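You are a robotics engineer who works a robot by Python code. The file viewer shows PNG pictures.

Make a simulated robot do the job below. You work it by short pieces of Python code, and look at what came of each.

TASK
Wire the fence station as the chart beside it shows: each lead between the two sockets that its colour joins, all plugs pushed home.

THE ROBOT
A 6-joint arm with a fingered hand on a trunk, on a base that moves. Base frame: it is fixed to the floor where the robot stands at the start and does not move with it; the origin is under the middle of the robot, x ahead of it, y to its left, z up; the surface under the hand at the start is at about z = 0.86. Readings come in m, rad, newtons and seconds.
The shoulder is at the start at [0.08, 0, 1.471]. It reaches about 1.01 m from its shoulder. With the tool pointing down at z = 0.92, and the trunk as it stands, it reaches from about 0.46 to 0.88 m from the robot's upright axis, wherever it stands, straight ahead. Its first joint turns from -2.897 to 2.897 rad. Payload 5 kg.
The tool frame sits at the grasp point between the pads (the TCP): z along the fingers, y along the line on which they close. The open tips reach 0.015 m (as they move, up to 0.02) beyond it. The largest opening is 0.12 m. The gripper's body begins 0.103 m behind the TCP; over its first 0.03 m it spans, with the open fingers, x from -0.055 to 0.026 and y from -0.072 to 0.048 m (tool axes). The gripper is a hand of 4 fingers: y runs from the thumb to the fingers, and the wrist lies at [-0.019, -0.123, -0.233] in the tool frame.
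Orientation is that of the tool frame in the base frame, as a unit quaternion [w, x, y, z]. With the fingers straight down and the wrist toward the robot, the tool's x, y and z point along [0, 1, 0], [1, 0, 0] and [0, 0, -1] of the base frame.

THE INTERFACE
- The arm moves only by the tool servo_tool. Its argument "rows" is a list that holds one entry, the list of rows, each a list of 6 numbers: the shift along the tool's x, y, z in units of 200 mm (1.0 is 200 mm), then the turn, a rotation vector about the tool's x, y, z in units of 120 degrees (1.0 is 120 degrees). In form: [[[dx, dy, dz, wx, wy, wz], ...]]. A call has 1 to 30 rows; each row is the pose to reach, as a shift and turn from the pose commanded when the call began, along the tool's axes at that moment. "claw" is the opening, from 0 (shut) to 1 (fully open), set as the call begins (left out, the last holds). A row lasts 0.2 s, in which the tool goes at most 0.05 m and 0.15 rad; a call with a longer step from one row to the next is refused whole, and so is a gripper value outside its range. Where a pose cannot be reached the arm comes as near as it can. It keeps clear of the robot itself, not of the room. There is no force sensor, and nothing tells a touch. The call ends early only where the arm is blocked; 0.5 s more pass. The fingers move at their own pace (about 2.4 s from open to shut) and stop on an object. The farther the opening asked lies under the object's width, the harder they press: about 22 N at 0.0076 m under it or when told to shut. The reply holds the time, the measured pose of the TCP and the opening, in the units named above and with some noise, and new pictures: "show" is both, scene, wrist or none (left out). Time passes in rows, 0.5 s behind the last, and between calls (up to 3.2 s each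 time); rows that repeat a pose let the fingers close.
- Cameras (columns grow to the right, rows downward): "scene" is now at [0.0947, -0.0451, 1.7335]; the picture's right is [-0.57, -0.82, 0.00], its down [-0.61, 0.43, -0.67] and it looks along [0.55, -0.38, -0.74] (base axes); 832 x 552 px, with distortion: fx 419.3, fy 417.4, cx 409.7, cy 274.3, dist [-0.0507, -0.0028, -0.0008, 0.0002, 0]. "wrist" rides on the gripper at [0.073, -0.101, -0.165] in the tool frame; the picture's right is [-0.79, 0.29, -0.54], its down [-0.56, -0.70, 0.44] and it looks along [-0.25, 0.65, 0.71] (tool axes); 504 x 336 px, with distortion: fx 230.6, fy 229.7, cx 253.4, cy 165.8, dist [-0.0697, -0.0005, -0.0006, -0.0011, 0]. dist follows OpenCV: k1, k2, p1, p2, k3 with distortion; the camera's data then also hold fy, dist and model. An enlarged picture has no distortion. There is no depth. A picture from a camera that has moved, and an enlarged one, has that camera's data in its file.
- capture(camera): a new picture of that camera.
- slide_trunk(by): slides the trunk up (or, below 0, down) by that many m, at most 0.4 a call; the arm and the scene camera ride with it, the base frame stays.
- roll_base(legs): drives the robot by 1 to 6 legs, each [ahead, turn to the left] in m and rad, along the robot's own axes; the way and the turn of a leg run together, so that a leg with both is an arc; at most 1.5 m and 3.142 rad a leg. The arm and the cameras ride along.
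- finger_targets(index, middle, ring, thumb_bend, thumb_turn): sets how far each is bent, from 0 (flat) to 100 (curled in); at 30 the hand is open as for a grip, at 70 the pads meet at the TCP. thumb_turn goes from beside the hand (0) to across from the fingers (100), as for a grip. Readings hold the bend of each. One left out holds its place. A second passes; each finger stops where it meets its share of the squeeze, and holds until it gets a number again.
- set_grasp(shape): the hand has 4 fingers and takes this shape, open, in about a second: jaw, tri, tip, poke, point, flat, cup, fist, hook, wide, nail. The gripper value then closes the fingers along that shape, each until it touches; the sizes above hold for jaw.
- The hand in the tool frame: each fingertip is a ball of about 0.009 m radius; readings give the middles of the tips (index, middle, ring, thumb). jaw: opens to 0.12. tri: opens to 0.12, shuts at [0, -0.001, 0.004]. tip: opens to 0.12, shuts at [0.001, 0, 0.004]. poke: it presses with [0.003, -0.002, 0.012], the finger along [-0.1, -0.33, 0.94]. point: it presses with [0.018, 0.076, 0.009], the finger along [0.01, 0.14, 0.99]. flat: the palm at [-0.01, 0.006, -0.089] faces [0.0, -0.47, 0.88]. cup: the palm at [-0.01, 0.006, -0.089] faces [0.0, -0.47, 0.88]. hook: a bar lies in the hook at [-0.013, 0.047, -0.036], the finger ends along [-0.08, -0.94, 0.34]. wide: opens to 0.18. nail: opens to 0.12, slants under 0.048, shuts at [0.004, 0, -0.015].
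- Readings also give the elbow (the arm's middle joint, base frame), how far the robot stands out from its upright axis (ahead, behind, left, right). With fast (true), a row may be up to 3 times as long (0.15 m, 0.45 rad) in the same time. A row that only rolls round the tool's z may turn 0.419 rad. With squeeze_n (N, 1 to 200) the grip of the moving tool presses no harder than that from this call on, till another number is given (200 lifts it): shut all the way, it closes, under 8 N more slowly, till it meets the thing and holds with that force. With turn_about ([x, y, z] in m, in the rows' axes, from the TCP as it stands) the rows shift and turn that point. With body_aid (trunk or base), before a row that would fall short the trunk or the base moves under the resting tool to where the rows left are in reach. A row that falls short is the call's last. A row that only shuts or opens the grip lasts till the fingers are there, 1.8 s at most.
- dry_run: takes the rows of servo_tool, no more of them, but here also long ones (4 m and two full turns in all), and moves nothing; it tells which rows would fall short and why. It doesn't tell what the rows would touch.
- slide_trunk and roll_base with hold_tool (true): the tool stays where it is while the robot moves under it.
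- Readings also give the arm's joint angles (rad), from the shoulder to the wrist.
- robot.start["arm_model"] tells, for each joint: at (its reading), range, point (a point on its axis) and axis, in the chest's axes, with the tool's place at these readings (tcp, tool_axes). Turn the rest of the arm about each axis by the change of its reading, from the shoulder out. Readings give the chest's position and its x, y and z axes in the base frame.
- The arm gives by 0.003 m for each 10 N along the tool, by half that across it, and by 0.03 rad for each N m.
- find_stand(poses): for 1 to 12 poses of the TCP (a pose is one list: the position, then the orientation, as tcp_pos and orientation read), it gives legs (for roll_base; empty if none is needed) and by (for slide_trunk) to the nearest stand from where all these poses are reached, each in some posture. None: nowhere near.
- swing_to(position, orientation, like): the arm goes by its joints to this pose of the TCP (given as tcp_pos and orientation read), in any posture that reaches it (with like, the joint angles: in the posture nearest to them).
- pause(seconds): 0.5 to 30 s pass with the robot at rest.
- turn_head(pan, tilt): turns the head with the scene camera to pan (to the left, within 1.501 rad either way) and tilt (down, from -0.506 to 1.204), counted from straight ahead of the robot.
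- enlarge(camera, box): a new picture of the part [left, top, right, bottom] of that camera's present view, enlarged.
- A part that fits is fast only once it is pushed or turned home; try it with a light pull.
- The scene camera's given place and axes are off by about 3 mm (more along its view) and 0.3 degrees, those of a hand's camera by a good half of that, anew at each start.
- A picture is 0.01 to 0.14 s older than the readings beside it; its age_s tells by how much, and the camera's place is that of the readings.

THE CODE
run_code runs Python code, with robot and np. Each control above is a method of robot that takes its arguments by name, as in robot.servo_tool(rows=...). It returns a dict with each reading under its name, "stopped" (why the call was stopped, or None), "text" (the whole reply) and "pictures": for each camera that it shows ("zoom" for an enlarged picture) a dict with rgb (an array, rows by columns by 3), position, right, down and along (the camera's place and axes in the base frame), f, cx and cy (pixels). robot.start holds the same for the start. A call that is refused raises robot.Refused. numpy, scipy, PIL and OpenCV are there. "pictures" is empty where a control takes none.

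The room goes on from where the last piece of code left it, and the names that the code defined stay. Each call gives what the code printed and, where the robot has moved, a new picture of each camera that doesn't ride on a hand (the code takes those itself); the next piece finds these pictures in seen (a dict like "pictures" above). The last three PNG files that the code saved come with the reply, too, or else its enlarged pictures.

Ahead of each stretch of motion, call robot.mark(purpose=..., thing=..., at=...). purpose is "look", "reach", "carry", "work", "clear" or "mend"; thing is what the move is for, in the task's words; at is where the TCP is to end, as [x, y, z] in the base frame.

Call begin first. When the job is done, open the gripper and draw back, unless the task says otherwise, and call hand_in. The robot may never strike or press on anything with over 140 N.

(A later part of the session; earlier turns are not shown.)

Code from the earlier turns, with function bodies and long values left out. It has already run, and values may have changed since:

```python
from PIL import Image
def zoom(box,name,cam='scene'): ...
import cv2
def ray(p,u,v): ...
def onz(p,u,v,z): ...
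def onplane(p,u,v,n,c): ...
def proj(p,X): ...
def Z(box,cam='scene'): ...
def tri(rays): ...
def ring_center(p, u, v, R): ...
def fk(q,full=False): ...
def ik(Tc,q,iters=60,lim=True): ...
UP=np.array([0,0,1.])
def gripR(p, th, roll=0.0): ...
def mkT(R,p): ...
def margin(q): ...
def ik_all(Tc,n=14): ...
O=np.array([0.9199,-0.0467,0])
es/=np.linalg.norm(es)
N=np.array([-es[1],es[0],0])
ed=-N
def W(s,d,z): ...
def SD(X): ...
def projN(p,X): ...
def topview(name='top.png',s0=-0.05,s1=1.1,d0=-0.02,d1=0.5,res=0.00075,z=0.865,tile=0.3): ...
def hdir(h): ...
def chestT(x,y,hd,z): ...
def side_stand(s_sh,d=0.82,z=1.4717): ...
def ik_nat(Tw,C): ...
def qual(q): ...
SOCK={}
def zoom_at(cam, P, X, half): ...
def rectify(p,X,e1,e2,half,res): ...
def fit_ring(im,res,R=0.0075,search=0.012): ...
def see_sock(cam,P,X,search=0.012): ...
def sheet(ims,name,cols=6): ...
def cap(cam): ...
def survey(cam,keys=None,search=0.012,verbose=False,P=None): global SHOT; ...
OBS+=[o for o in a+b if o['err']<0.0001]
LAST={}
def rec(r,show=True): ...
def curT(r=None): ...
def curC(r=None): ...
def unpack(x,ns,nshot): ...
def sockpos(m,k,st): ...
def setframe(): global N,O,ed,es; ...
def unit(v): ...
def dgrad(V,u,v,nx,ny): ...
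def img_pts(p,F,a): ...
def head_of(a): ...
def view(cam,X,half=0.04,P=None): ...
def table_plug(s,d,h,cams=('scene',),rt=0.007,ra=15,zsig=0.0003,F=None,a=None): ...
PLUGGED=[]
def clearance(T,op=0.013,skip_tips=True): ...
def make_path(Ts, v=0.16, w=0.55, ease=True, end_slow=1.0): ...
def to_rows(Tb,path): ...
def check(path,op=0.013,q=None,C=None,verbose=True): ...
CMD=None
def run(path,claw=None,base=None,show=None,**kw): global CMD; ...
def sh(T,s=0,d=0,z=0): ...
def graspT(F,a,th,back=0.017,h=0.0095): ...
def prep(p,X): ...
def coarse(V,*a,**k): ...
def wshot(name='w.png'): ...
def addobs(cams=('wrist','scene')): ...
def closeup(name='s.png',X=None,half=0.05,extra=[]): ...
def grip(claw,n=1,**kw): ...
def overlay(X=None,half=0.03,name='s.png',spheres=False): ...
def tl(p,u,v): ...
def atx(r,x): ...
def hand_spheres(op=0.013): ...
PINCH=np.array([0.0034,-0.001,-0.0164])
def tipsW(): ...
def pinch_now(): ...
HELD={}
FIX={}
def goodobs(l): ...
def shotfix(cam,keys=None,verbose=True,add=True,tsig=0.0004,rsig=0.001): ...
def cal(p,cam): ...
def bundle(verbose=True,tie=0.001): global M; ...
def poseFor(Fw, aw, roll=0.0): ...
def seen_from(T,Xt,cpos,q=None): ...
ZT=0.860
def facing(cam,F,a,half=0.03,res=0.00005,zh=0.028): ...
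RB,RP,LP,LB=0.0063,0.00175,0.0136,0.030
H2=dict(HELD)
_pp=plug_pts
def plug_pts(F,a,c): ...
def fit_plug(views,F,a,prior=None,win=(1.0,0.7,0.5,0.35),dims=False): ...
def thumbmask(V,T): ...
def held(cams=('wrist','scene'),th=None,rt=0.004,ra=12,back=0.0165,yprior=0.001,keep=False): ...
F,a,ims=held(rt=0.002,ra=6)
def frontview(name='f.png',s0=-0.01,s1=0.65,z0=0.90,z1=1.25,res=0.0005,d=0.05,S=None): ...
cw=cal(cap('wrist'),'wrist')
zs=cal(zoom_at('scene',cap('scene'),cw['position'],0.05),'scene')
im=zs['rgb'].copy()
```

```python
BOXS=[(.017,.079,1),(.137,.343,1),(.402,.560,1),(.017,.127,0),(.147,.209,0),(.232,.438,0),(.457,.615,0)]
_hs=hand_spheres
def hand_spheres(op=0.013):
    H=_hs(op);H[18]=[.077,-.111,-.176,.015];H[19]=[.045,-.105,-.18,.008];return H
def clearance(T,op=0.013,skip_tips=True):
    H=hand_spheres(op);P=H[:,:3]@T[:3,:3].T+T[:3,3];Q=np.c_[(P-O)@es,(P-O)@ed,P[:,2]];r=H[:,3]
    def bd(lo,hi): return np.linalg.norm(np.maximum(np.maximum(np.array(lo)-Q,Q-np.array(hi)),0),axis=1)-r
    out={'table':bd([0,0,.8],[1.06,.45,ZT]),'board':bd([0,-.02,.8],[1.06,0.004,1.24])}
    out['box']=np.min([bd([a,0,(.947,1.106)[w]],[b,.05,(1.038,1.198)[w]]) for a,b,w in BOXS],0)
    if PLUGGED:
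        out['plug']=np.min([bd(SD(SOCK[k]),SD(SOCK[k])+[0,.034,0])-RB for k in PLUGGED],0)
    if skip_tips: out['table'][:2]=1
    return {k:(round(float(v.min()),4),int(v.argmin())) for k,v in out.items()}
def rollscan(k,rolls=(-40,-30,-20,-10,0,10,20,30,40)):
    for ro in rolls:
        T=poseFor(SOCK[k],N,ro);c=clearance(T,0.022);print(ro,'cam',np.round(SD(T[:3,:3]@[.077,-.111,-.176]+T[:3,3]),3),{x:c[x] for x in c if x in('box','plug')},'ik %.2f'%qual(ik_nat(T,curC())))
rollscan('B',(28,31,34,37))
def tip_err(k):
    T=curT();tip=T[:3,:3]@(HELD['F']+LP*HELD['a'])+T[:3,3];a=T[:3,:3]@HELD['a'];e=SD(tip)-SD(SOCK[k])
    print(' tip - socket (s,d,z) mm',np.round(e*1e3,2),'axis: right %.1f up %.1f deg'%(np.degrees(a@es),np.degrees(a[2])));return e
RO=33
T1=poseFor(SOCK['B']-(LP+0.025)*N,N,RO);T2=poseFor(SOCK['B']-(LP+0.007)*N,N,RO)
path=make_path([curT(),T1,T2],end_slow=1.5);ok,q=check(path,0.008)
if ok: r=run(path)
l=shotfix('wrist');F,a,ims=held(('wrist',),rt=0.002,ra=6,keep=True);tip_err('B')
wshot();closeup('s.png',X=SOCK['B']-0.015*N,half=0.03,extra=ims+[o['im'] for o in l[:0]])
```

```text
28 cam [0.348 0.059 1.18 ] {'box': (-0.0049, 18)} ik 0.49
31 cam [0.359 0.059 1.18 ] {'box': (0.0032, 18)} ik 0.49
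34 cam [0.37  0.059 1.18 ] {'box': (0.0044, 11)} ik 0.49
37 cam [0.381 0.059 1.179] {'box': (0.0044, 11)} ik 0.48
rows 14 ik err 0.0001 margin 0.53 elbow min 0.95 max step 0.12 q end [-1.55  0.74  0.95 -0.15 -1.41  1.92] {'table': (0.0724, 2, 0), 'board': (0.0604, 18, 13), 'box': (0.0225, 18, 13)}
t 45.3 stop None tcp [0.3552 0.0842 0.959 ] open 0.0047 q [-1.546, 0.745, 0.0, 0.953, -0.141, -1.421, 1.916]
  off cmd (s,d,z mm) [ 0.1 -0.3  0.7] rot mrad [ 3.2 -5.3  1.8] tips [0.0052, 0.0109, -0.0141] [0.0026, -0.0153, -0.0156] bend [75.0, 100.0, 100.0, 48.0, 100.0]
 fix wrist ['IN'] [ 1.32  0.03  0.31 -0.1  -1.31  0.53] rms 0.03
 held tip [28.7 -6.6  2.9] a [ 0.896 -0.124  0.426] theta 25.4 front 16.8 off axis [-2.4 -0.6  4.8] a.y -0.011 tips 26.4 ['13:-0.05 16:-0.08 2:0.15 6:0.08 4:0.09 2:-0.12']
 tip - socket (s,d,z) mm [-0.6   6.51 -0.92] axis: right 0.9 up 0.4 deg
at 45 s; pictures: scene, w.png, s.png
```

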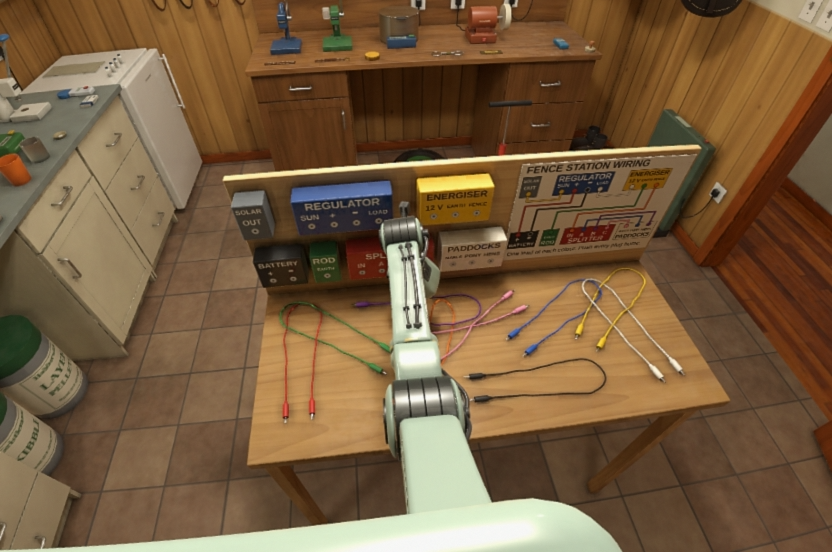

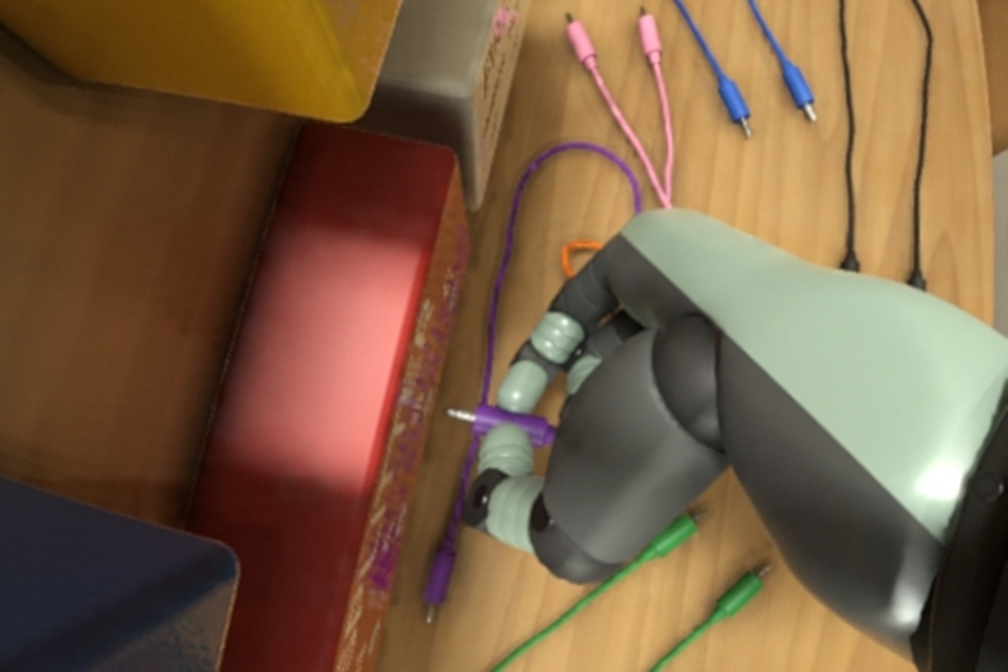

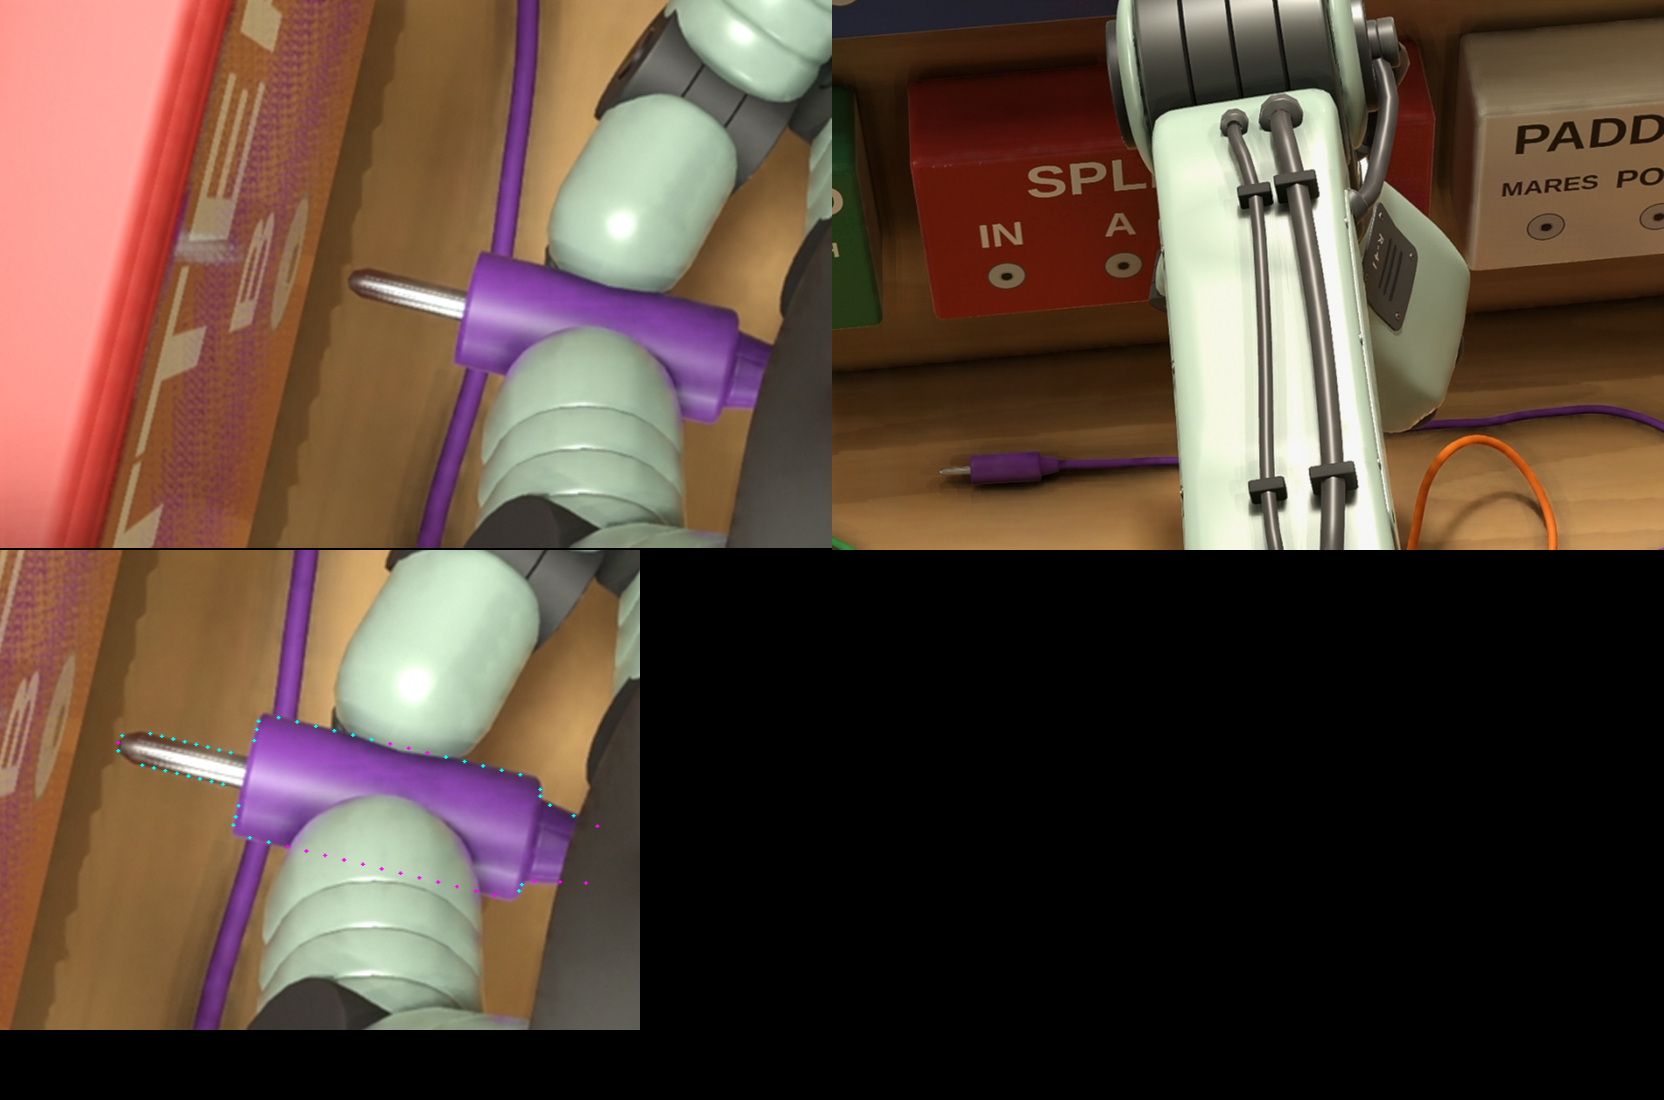

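```python
FIX.clear()
l=survey('wrist',['IN','A','B','C','MARES'],search=0.012,verbose=True)
Pw=cal(cap('wrist'),'wrist')
for o in l:
    d=unit(Pw['right']*o['xy'][0]+Pw['down']*o['xy'][1]+Pw['along']);e=SOCK[o['k']]-Pw['position'];print(o['k'],'miss of ray (s,d,z)',np.round((SD(Pw['position']+d*(e@d))-SD(SOCK[o['k']]))*1e3,2))
F,a,ims=held(('wrist',),rt=0.002,ra=6);tip_err('B')
sheet([o['im'] for o in l],'s.png')
```

```text
wrist IN [0.2584 0.05   0.9647] r 7.57 err 0.081 q 0.77 True
wrist A [0.3075 0.05   0.9644] r 7.61 err 0.113 q 0.67 True
wrist B [0.3566 0.05   0.9644] r 7.66 err 0.093 q 0.76 True
wrist C [0.4059 0.05   0.9642] r 7.60 err 0.133 q 0.75 False
wrist MARES [0.4882 0.05   0.9649] r 8.05 err 0.374 q 0.66 False
IN miss of ray (s,d,z) [-1.49  0.52  0.74]
A miss of ray (s,d,z) [-1.65  0.43  0.43]
B miss of ray (s,d,z) [-1.82  0.29  0.05]
C miss of ray (s,d,z) [-1.64  0.18 -0.34]
MARES miss of ray (s,d,z) [-1.27 -0.12 -0.76]
 held tip [27.8 -8.   3.1] a [ 0.914 -0.155  0.376] theta 22.4 front 15.8 off axis [-3.  -1.2  6.8] a.y -0.042 tips 26.4 ['13:-0.03 15:-0.11 2:0.20 6:-0.00 2:0.12 3:0.08']
 tip - socket (s,d,z) mm [-2.14  7.12 -0.62] axis: right 1.1 up 3.9 deg
at 45 s; pictures: s.png
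```

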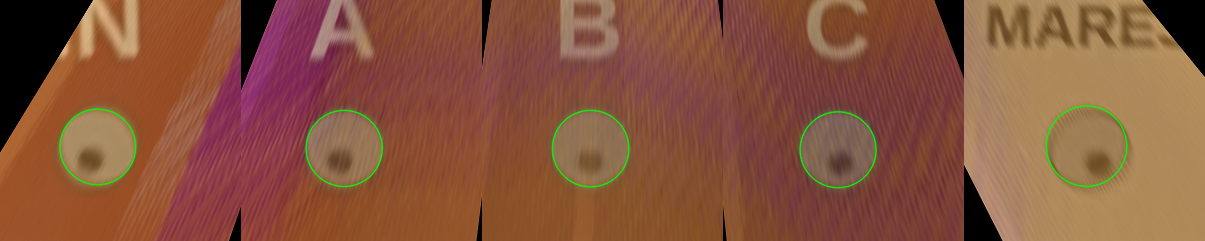

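```python
OBS.extend([o for o in l if o['err']<0.00014]);bundle()
def ins_report(k,keep=True,name='s.png',keys=None):
    ks=keys or [x for x in SOCK if x not in PLUGGED and x!=k and abs(SOCK[x][2]-SOCK[k][2])<.01 and np.linalg.norm(SOCK[x]-SOCK[k])<.14]
    F,a,ims=held(('wrist',),rt=0.004,ra=9,keep=keep);e=tip_err(k);sheet(ims,name);return e,ims
robot.mark(purpose='work',thing='purple plug into splitter socket B',at=poseFor(SOCK['B'],N,RO)[:3,3].tolist())
Tb=CMD
r=run([sh(Tb,s=.0005,z=.0007,d=-.002),sh(Tb,s=.0005,z=.0007,d=-.005),sh(Tb,s=.0005,z=.0007,d=-.008),sh(Tb,s=.0005,z=.0007,d=-.011)],base=CMD)
e,ims=ins_report('B')
```

```text
scene [2.23, -1.19, 0.26, 2.1, -0.22, 10.57] +- [0.78, 1.01, 1.07, 0.88, 0.86, 1.02]
wrist [0.65, 0.53, -2.37, -1.12, -0.86, -0.29] +- [1.1, 0.81, 1.14, 0.45, 0.52, 0.93]
z [969.58, 1129.72] +- [0.92, 0.93]
stand [ 0.82 -2.09  5.87] [0.48 0.51 1.37] rms mm 0.049 shots [0.25 0.34 0.34 0.23 0.44 0.24]
t 46.6 stop None tcp [0.3571 0.0743 0.96  ] open 0.0048 q [-1.546, 0.784, 0.0, 0.881, -0.145, -1.388, 1.93]
  off cmd (s,d,z mm) [0.6 0.3 1. ] rot mrad [-1.3 -3.4  4.6] tips [0.0052, 0.0109, -0.0141] [0.0026, -0.0153, -0.0156] bend [75.0, 99.0, 100.0, 48.0, 100.0]
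 held tip [26.7 -8.   2. ] a [ 0.907 -0.162  0.388] theta 23.2 front 14.6 off axis [-2.8 -1.2  6. ] a.y -0.049 tips 26.4 ['12:-0.00 14:-0.12 2:0.16 6:-0.02 2:-0.05 3:0.20']
 tip - socket (s,d,z) mm [-0.06 -1.33  1.25] axis: right 0.6 up 3.4 deg
at 47 s; pictures: scene, s.png
```

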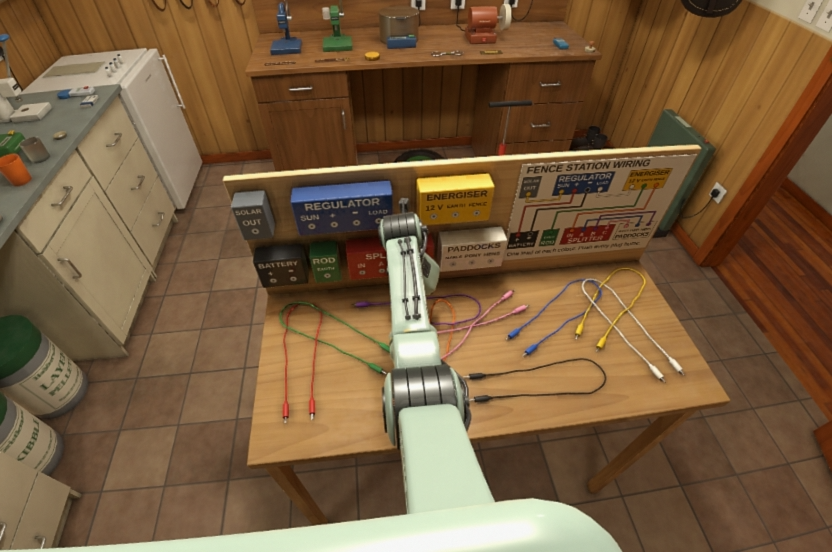

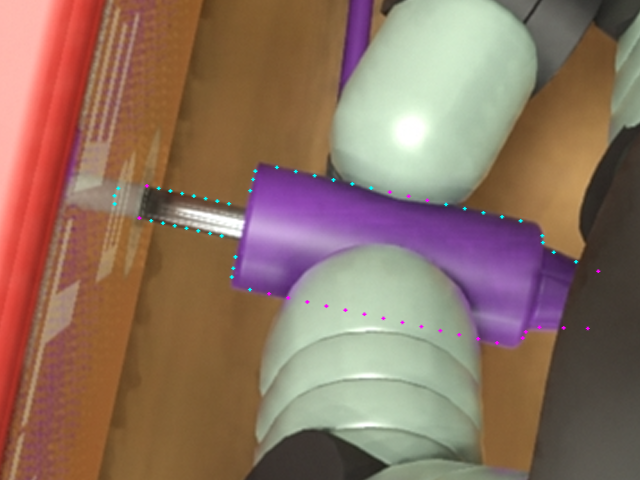

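```python
Tb=CMD
r=run([sh(Tb,d=-x,z=-0.0005) for x in(.003,.006,.009,.0115,.0135)],base=CMD)
e,ims=ins_report('B')
```

```text
t 48.0 stop None tcp [0.357  0.0637 0.9584] open 0.005 q [-1.548, 0.833, 0.0, 0.78, -0.147, -1.339, 1.937]
  off cmd (s,d,z mm) [ 0.4  3.2 -0.1] rot mrad [-2.7 -1.1  3.7] tips [0.0052, 0.0109, -0.0141] [0.0012, -0.0159, -0.0169] bend [75.0, 100.0, 100.0, 48.0, 100.0]
 held tip [23.4 -7.  -1.3] a [ 0.909 -0.158  0.386] theta 23.0 front 10.9 off axis [-2.1 -0.6  4.7] a.y 0.018 tips 27.2 ['11:0.02 6:0.02 0:0.00 6:0.01 0:0.00 3:-0.04']
 tip - socket (s,d,z) mm [ 0.91 -7.37  0.82] axis: right 0.9 up 3.5 deg
at 48 s; pictures: scene, s.png
```

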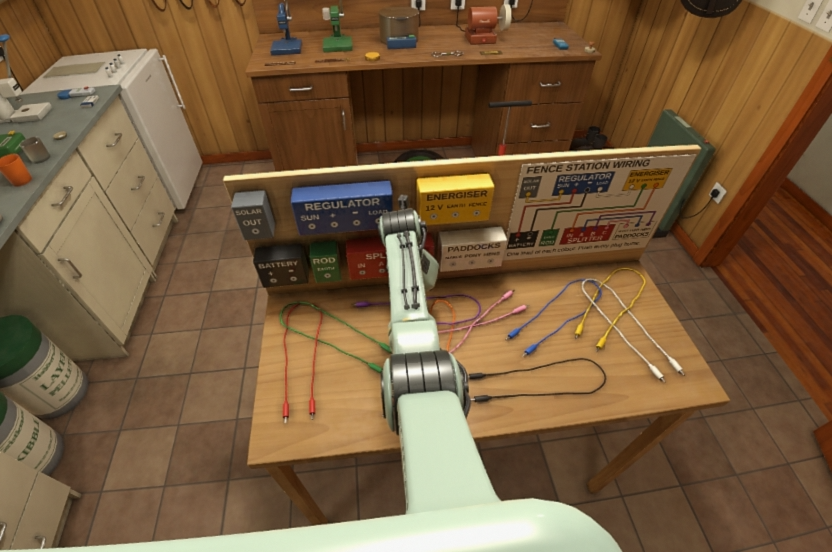

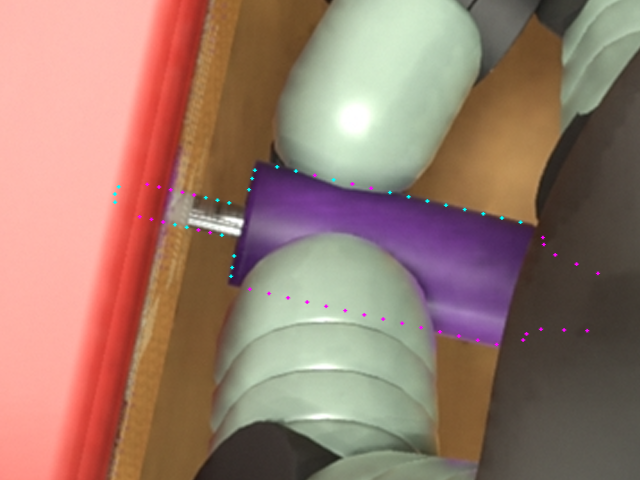

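```python
robot.mark(purpose='mend',thing='purple plug in splitter socket B (grip further back)',at=sh(curT(),d=0.012)[:3,3].tolist())
r=run([sh(CMD,d=0.003)],base=CMD,claw=0.18)
r=grip(0.18)
T=curT();Tn=T.copy();Tn[:3,3]=SOCK['B']-(0.0056+0.023)*N-T[:3,:3]@PINCH
print((SD(Tn[:3,3])-SD(T[:3,3]))*1e3)
r=run([mkT(T[:3,:3],T[:3,3]+(Tn[:3,3]-T[:3,3])*x) for x in(.4,.8,1)])
def sock_plug(k,gap,cams=('wrist',),rt=0.004):
    # plug that sits in socket k: fit with the axis held near the socket's axis
    T=curT();F=SOCK[k]-gap*N;a=N.copy();HELD.update(F=T[:3,:3].T@(F-T[:3,3]),a=T[:3,:3].T@a)
    Vs=[v for v in(view(c,F-0.012*a,0.03) for c in cams) if v is not None]
    for V in Vs: V['mask']=thumbmask(V,T)
    v=unit(F-Vs[0]['p']['position']);nrm=unit(v-N*(v@N))
    sc,F,a=coarse(Vs[0],F,a,nrm,rt,9)
    F,a,ims,info=fit_plug(Vs,F,a,lambda F,a:[((F-SOCK[k])@nrm)/0.0003,(a@nrm)/0.02])
    HELD.update(F=T[:3,:3].T@(F-T[:3,3]),a=T[:3,:3].T@a);c,y,w=pinch_now();off=HELD['F']-c;at=HELD['a']
    print(' face - socket (s,d,z) mm',np.round((SD(F)-SD(SOCK[k]))*1e3,2),'axis right %.1f up %.1f'%(np.degrees(a@es),np.degrees(a[2])),'front %.1f'%(off@at*1e3),'off axis',np.round((off-at*(off@at))*1e3,1),info)
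    return F,a,ims
F,a,ims=sock_plug('B',0.0056);sheet(ims,'s.png')
```

```text
t 48.7 stop None tcp [0.3574 0.0634 0.9585] open 0.0068 q [-1.548, 0.829, 0.0, 0.791, -0.147, -1.344, 1.937]
  off cmd (s,d,z mm) [ 0.8 -0.2  0. ] rot mrad [-1.3 -1.1  6. ] tips [0.0048, 0.0117, -0.0137] [0.0007, -0.0175, -0.0176] bend [74.0, 100.0, 100.0, 48.0, 100.0]
t 49.4 stop None tcp [0.357  0.0634 0.9583] open 0.0228 q [-1.548, 0.831, 0.0, 0.789, -0.147, -1.344, 1.937]
  tips [0.0041, 0.02, -0.0141] [0.0029, -0.0208, -0.0162] bend [72.0, 94.0, 96.0, 48.0, 100.0]
[-5.6058 11.1209 -3.1438]
t 50.3 stop None tcp [0.3511 0.0763 0.956 ] open 0.0219 q [-1.555, 0.782, 0.0, 0.873, -0.148, -1.379, 1.941]
  off cmd (s,d,z mm) [-0.3  1.7  0.8] rot mrad [-1.8  0.5 -0.5] tips [0.0041, 0.02, -0.0141] [0.0029, -0.0208, -0.0162] bend [72.0, 93.0, 95.0, 48.0, 100.0]
 face - socket (s,d,z) mm [-0.22  6.24  0.12] axis right 0.8 up -1.1 front 23.5 off axis [ 0.2 -0.7 -0.7] ['27:0.02 15:-0.04 4:0.03 6:0.02 4:0.05 1:-0.04']
at 50 s; pictures: scene, s.png
```

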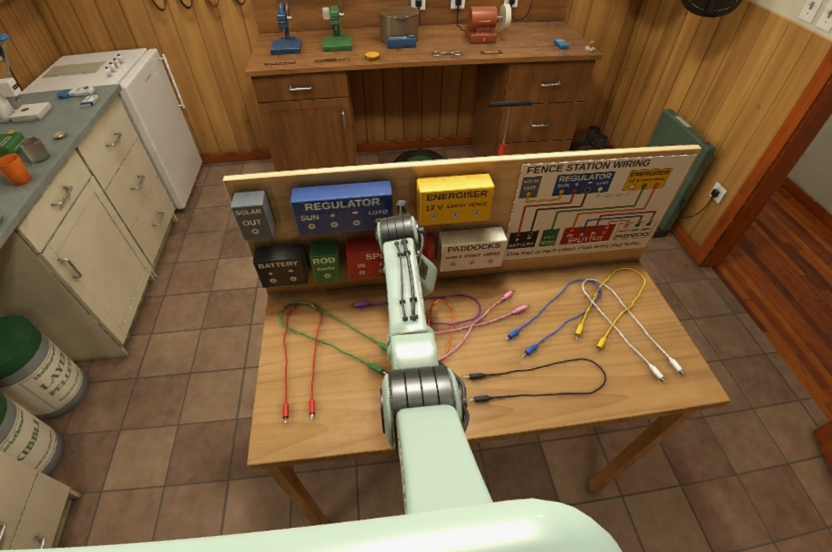

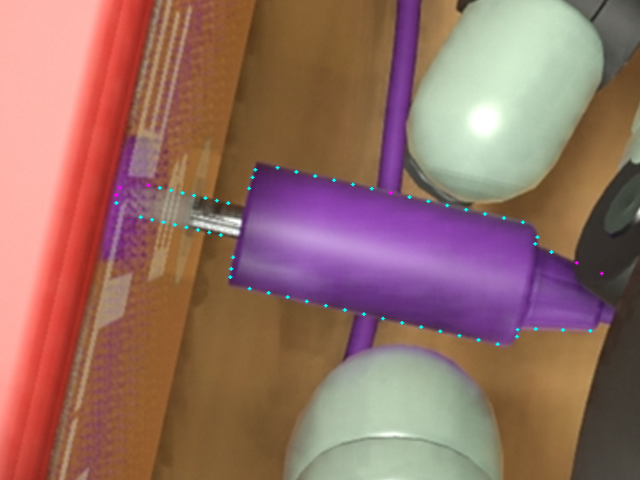

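```python
r=grip(0.0,squeeze_n=200)
F,a,i1=sock_plug('B',0.006)
robot.mark(purpose='work',thing='purple plug into splitter socket B',at=sh(curT(),d=-0.006)[:3,3].tolist())
Tb=CMD
r=run([sh(Tb,d=-x) for x in(.002,.004,.006,.008,.0095)],base=CMD)
F,a,i2=sock_plug('B',0.003);sheet(i1+i2,'s.png')
```

```text
t 51.8 stop None tcp [0.3519 0.0757 0.9538] open 0.0065 q [-1.555, 0.78, 0.0, 0.869, -0.147, -1.381, 1.943]
  tips [0.0115, 0.0107, -0.0151] [0.003, -0.0129, -0.0173] bend [75.0, 97.0, 99.0, 48.0, 100.0]
 face - socket (s,d,z) mm [0.87 5.52 0.04] axis right -2.3 up -0.3 front 20.7 off axis [ 0.1 -0.3 -0.4] ['20:0.02 13:-0.05 5:-0.01 6:0.01 2:0.01 0:0.00']
t 53.1 stop None tcp [0.3525 0.07   0.9535] open 0.0064 q [-1.555, 0.803, 0.0, 0.824, -0.147, -1.354, 1.944]
  off cmd (s,d,z mm) [ 1.1  5.  -1.7] rot mrad [0.5 2.8 1.8] tips [0.0044, 0.0106, -0.0155] [0.0008, -0.0131, -0.018] bend [75.0, 100.0, 100.0, 48.0, 100.0]
 face - socket (s,d,z) mm [0.87 5.   0.15] axis right -0.5 up -0.7 front 19.9 off axis [ 0.7 -0.8 -1.6] ['19:0.04 13:0.00 4:0.03 6:0.01 2:0.07 1:0.14']
at 53 s; pictures: scene, s.png
```

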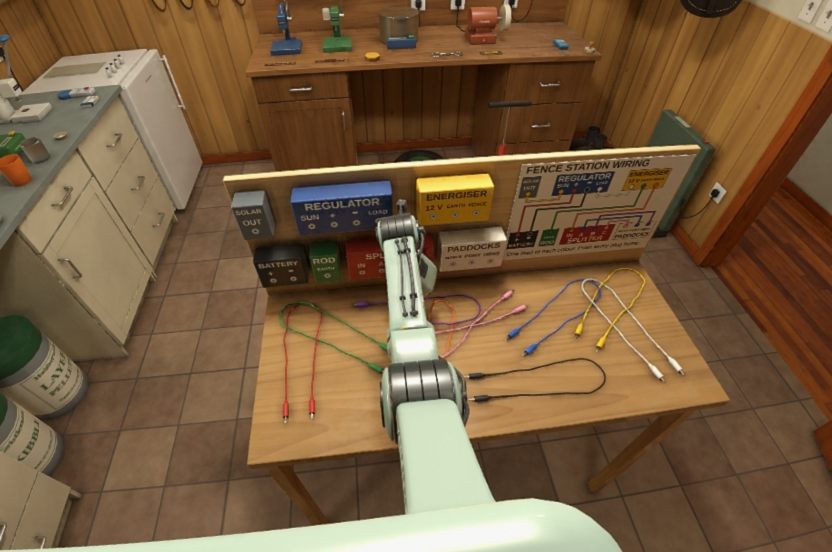

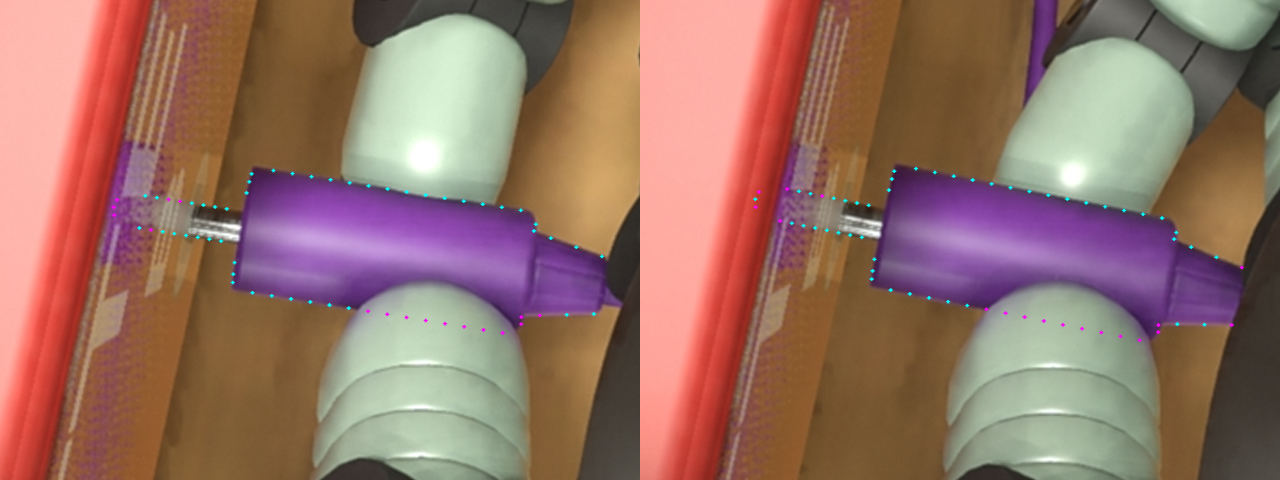

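```python
Tb=CMD
r=run([sh(Tb,s=.0007,z=-.0012),sh(Tb,s=.0013,z=-.0023),sh(Tb,s=.0013,z=-.0023,d=-0.001)],base=CMD)
F,a,i2=sock_plug('B',0.003);sheet(i2,'s.png')
```

```text
t 54.0 stop None tcp [0.3522 0.0696 0.9535] open 0.0068 q [-1.553, 0.81, 0.0, 0.808, -0.147, -1.34, 1.944]
  off cmd (s,d,z mm) [-0.5  5.6  0.6] rot mrad [ 1.9  5.9 -1. ] tips [0.0044, 0.0106, -0.0155] [-0.0002, -0.0142, -0.0179] bend [75.0, 100.0, 100.0, 48.0, 100.0]
 face - socket (s,d,z) mm [0.86 5.12 0.12] axis right -1.5 up -1.0 front 19.7 off axis [ 1.2  0.2 -2.1] ['19:0.05 11:-0.09 3:0.03 6:0.03 4:0.04 3:-0.04']
at 54 s; pictures: scene, s.png
```

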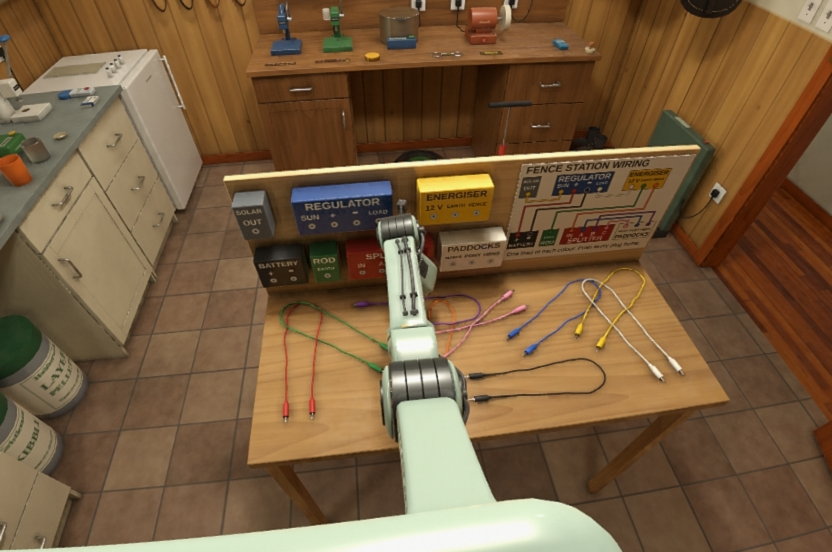

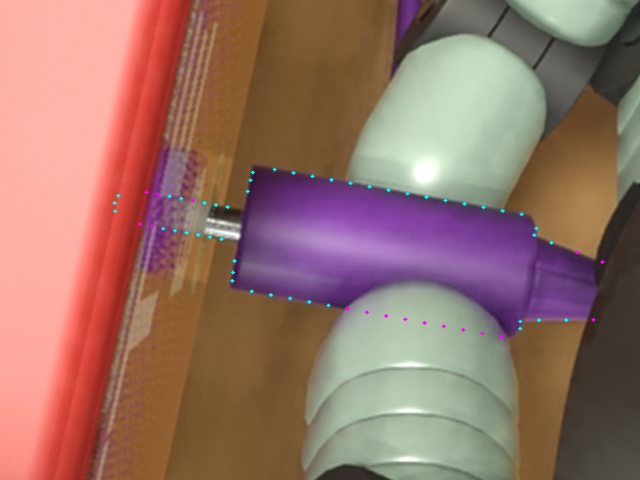

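```python
Tb=CMD
r=run([sh(Tb,d=-x) for x in(.0015,.003,.004)],base=CMD)
F,a,i2=sock_plug('B',0.002);sheet(i2,'s.png')
```

```text
t 54.7 stop None tcp [0.3535 0.0662 0.9526] open 0.0073 q [-1.555, 0.822, 0.0, 0.78, -0.148, -1.328, 1.948]
  off cmd (s,d,z mm) [ 0.8  6.2 -0.3] rot mrad [-0.9  5.1  0.9] tips [0.0044, 0.0106, -0.0155] [0.0, -0.0132, -0.0184] bend [75.0, 100.0, 100.0, 48.0, 100.0]
 face - socket (s,d,z) mm [ 0.52  1.33 -0.01] axis right -1.5 up -0.6 front 20.3 off axis [ 0.6 -1.9 -1.7] ['19:0.04 5:-0.02 4:0.10 6:-0.03 2:-0.19 0:0.00']
at 55 s; pictures: scene, s.png
```

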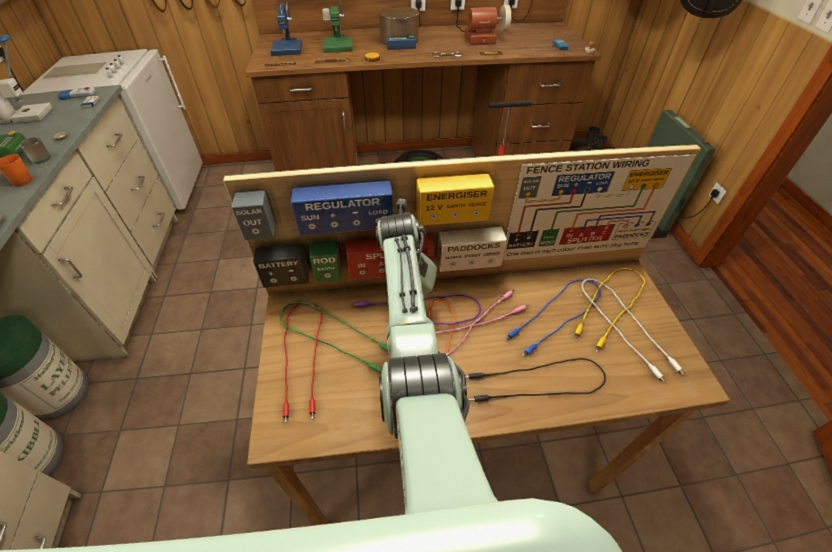

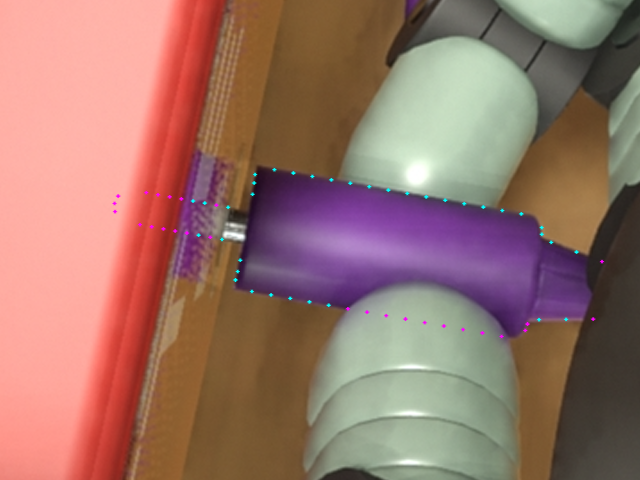

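```python
Tb=CMD
r=run([sh(Tb,d=-x) for x in(.0015,.003,.004,.004)],base=CMD)
F,a,i2=sock_plug('B',0.001);sheet(i2,'s.png')
```

```text
t 55.5 stop None tcp [0.3521 0.0639 0.953 ] open 0.0074 q [-1.555, 0.838, 0.0, 0.749, -0.15, -1.312, 1.951]
  off cmd (s,d,z mm) [-0.6  7.8  0.1] rot mrad [-1.3  5.5  2.7] tips [0.0044, 0.0106, -0.0155] [-0.0017, -0.0132, -0.0187] bend [75.0, 100.0, 100.0, 48.0, 100.0]
 face - socket (s,d,z) mm [ 0.92  1.59 -0.06] axis right -2.1 up -1.2 front 18.4 off axis [ 1.4 -0.  -2.5] ['19:0.02 1:0.07 3:0.06 6:0.23 0:0.00 0:0.00']
at 56 s; pictures: scene, s.png
```

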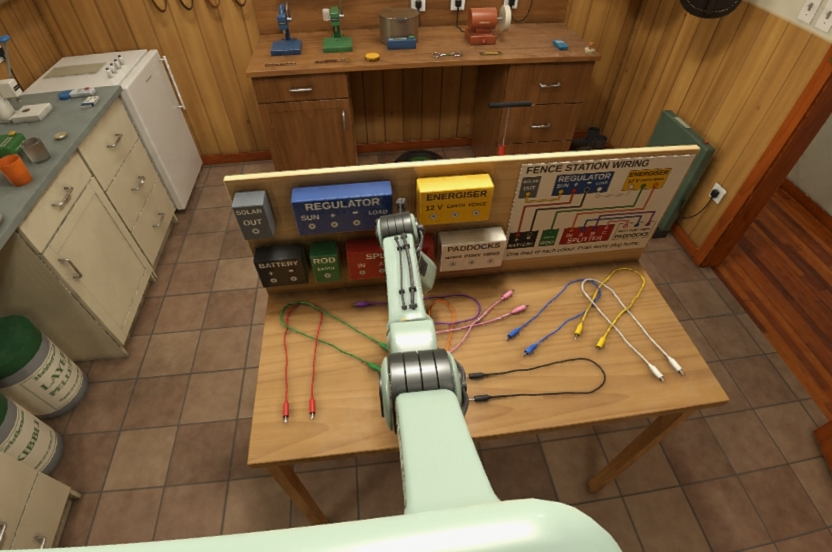

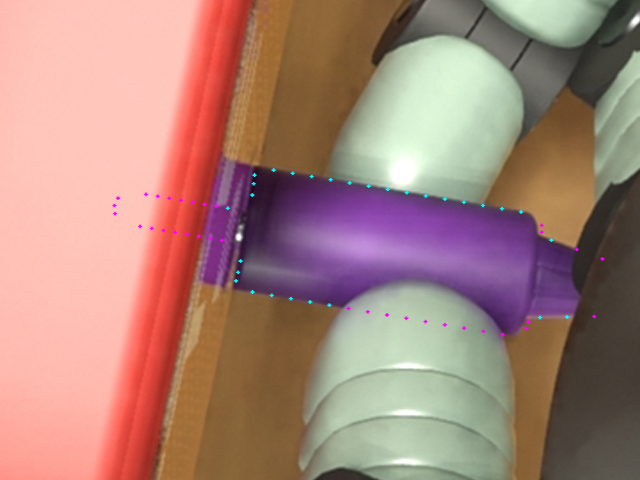

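```python
def gapview(k,half=0.012):
    z=cal(zoom_at('wrist',cap('wrist'),SOCK[k]-0.004*N,0.02),'wrist');v=unit(SOCK[k]-z['position']);n=unit(np.cross(N,v))
    im,g=rectify(z,SOCK[k]-0.004*N,-N,n,half,0.00005);im=im.copy()
    for t in range(-12,13): x=int((t*1e-3+half)/0.00005);cv2.line(im,(x,0),(x,8 if t%4 else 18),(0,255,255),1)
    return im
g0=gapview('B');Tb=CMD
r=run([sh(Tb,d=-x) for x in(.001,.002,.002)],base=CMD);g1=gapview('B');Th=curT()
Tb=CMD;off=SD(Th[:3,3])[1]-SD(Tb[:3,3])[1]
r=run([sh(Tb,d=x) for x in np.linspace(0,off+0.006,5)[1:]],base=CMD);g2=gapview('B')
sheet([g0,g1,g2],'s.png')
```

```text
t 56.2 stop None tcp [0.3513 0.0631 0.9527] open 0.0075 q [-1.555, 0.845, 0.0, 0.735, -0.152, -1.306, 1.955]
  off cmd (s,d,z mm) [-1.4  9.1 -0.2] rot mrad [-1.3  5.5  2.7] tips [0.0044, 0.0106, -0.0155] [-0.0019, -0.0131, -0.0192] bend [75.0, 100.0, 100.0, 48.0, 100.0]
t 57.3 stop None tcp [0.3517 0.0667 0.9543] open 0.0056 q [-1.553, 0.806, 0.0, 0.82, -0.147, -1.342, 1.939]
  off cmd (s,d,z mm) [-1.  -2.4  1.4] rot mrad [ 0.9  4.5 -7.4] tips [0.0048, 0.01, -0.0143] [0.0013, -0.0131, -0.0175] bend [75.0, 100.0, 100.0, 48.0, 100.0]
at 57 s; pictures: scene, s.png
```

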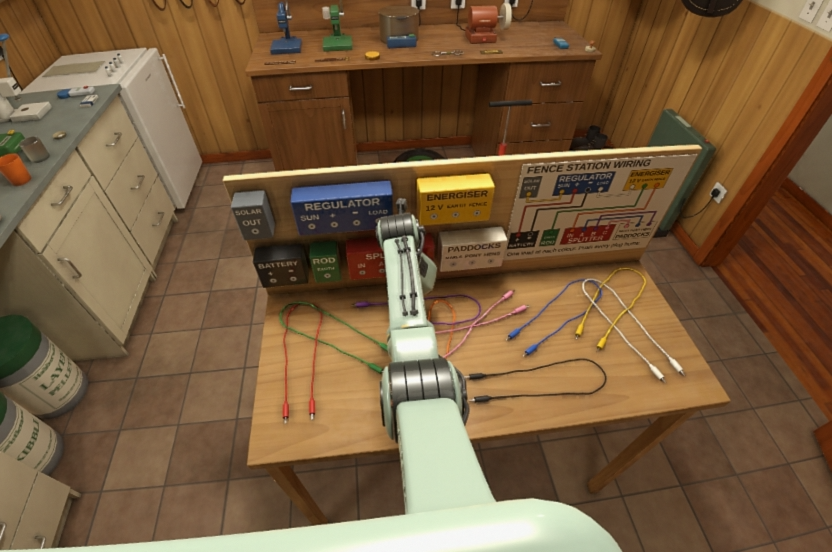

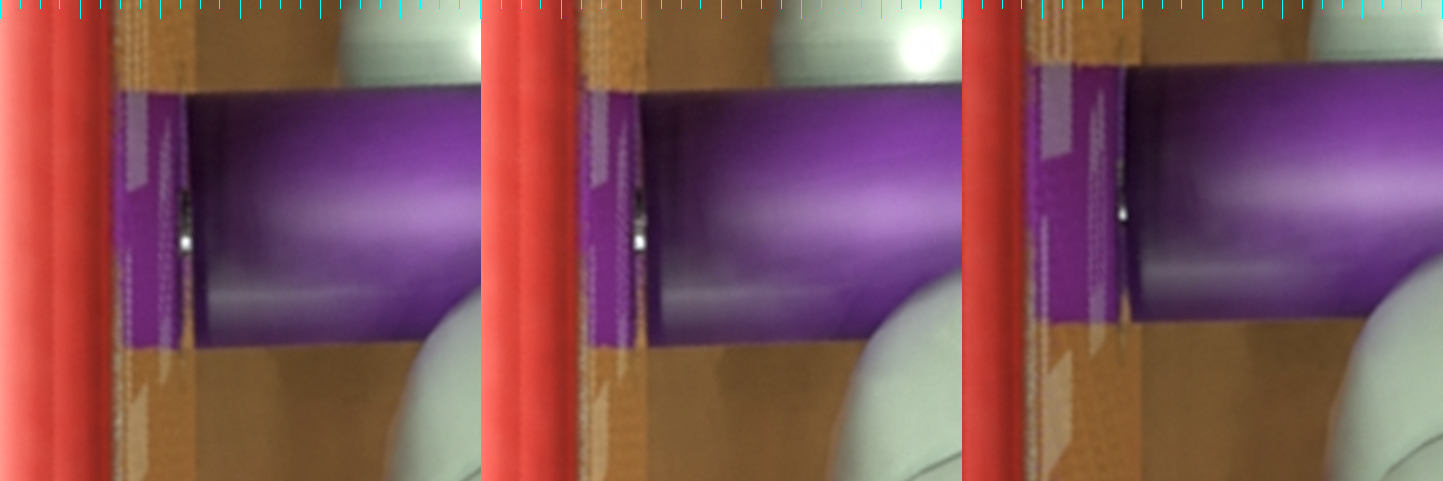

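```python
shotfix('scene',keys=['OUT','SUN','R+','R-','B+','B-','ROD','IN','MARES','PONY','HENS','EARTH','FENCE'])
FV,aV,ims=table_plug(.254,.069,87,rt=0.012)
_hs2=hand_spheres
def hand_spheres(op=0.013):
    H=_hs2(min(op,0.048))
    if op>0.05:
        y=op/2+.009;H[0]=[0,y,.004,.009];H[1]=[0,-y,.004,.009];H[2]=[.002,y+.003,-.014,.010];H[3]=[.006,y*.7+.016,-.042,.012];H[11]=[0,-y-.004,-.023,.0125]
    return H
Rr=gripR(aV,25,4);it=np.array([0,0.062,0.004])
c=FV-0.020*aV+0.021*N;c[2]=ZT+0.013
TR=mkT(Rr,c-Rr@it);print(clearance(TR,0.11,False),clearance(sh(TR,z=0.02,d=0.008),0.11,False))
T0_=curT();T1_=T0_.copy();T1_[:3,3]-=0.03*T0_[:3,2];T1_=sh(T1_,d=0.012)
Tmid=mkT(gripR(hdir(60),27,12),W(.29,.17,.945))
path=make_path([T0_,T1_,Tmid]);ok,q=check(path,0.022)
path2=make_path([Tmid,sh(TR,z=0.03,d=0.012),sh(TR,z=0.015,d=0.001),TR]);check(path2,0.11,q=q)
sheet(ims,'s.png')
```

```text
fix scene ['OUT', 'SUN', 'R+', 'R-', 'B+', 'B-', 'ROD', 'IN', 'MARES', 'PONY', 'HENS', 'EARTH', 'FENCE'] [ 0.01 -0.07 -0.01  0.1   0.12 -0.01] rms 0.05
plug mid [0.2524 0.0685 0.8664] head 87.1 pitch 0.0 score 21.4 ['23:0.14 16:-0.03 3:0.13 6:-0.04 3:0.02 3:0.08']
{'table': (0.0039, 0), 'board': (0.0279, 2), 'box': (0.0059, 4)} {'table': (0.0239, 0), 'board': (0.0359, 2), 'box': (-0.0012, 3)}
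rows 16 ik err 0.0000 margin 0.48 elbow min 0.86 max step 0.18 q end [-1.53  0.41  1.44  0.13 -1.25  0.67] {'table': (0.0862, 2, 0), 'board': (0.0467, 18, 0), 'box': (0.011, 11, 0)}
rows 9 ik err 0.0001 margin 0.77 elbow min 0.80 max step 0.17 q end [-1.52  0.65  0.8   0.46 -0.89 -0.04] {'table': (0.0198, 2, 8), 'board': (0.0279, 2, 8), 'box': (-0.0011, 3, 6)}
at 57 s; pictures: s.png
```

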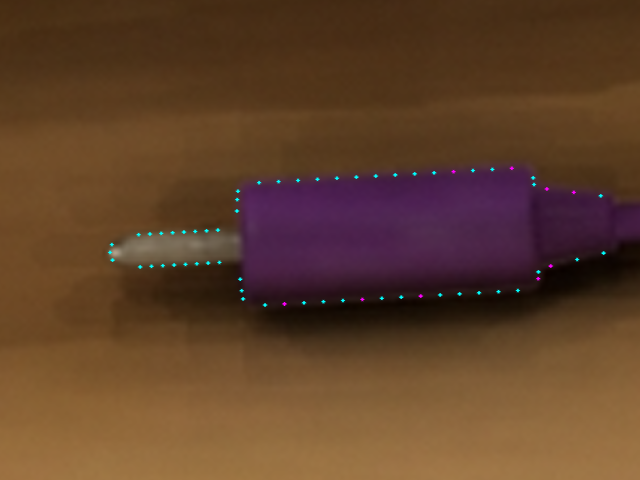

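```python
Rr=gripR(aV,12,0);it=np.array([0,0.064,0.005])
c=FV-0.021*aV+0.0165*N;c[2]=ZT+0.0125
TR=mkT(Rr,c-Rr@it)
robot.mark(purpose='clear',thing='purple plug in splitter socket B',at=Tmid[:3,3].tolist())
r=run([sh(CMD,d=-0.002)],base=CMD,claw=0.19);r=grip(0.19)
T0_=curT();T1_=T0_.copy();T1_[:3,3]-=0.028*T0_[:3,2];T1_=sh(T1_,d=0.014)
Tmid=mkT(gripR(hdir(50),22,14),W(.30,.18,.975))
path=make_path([T0_,T1_,Tmid]);ok,q=check(path,0.022);PLUGGED.append('B')
path2=make_path([Tmid,sh(TR,z=0.035,d=0.05),sh(TR,z=0.014,d=0.02),sh(TR,z=0.008,d=0.005),TR],v=0.12,end_slow=2);ok2,q=check(path2,0.116,q=q)
if ok and ok2:
    r=run(path)
    robot.mark(purpose='reach',thing='far plug of the purple lead (hook it out from under the splitter)',at=TR[:3,3].tolist())
    r=run(path2,base=CMD,claw=0.97);print(tipsW())
closeup(X=c,half=0.06)
```

```text
t 57.9 stop None tcp [0.3515 0.0667 0.9537] open 0.0161 q [-1.553, 0.81, 0.0, 0.812, -0.147, -1.342, 1.939]
  off cmd (s,d,z mm) [-1.2 -0.5  0.8] rot mrad [ 1.4  0.9 -4.1] tips [0.004, 0.0175, -0.0149] [0.002, -0.0177, -0.017] bend [73.0, 95.0, 98.0, 48.0, 100.0]
t 58.4 stop None tcp [0.3516 0.0668 0.9541] open 0.0236 q [-1.553, 0.81, 0.0, 0.812, -0.147, -1.342, 1.941]
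  tips [0.0037, 0.0209, -0.0139] [0.0032, -0.0221, -0.0169] bend [72.0, 93.0, 95.0, 48.0, 100.0]
rows 14 ik err 0.0001 margin 0.47 elbow min 0.85 max step 0.19 q end [-1.56  0.43  1.52 -0.02 -1.42  0.85] {'table': (0.0862, 2, 0), 'board': (0.0464, 18, 0), 'box': (0.0114, 11, 0)}
rows 14 ik err 0.0000 margin 0.59 elbow min 0.97 max step 0.11 q end [-1.6   0.57  0.97  0.16 -0.88  0.08] {'table': (0.0215, 2, 13), 'board': (0.0324, 2, 13), 'box': (0.0099, 3, 11), 'plug': (0.021, 9, 11)}
t 61.6 stop None tcp [0.3012 0.181  0.973 ] open 0.0229 q [-1.566, 0.426, 0.0, 1.529, -0.031, -1.431, 0.857]
  off cmd (s,d,z mm) [ 1.2  1.  -2. ] rot mrad [-1.6 -5.5  4.7] tips [0.0035, 0.0215, -0.0153] [0.0032, -0.0218, -0.0162] bend [72.0, 93.0, 95.0, 48.0, 100.0]
t 64.8 stop None tcp [0.2554 0.1175 0.8763] open 0.1128 q [-1.599, 0.567, 0.0, 0.976, 0.157, -0.883, 0.089]
  off cmd (s,d,z mm) [-0.8  1.3 -1.1] rot mrad [-0.4  1.4  2.3] tips [-0.0001, 0.0663, 0.0043] [0.0001, -0.0679, 0.0032] bend [31.0, 93.0, 95.0, 34.0, 97.0]
[array([0.2582, 0.0513, 0.0121]), array([0.2511, 0.1853, 0.0132])]
at 65 s; pictures: scene, s.png
```

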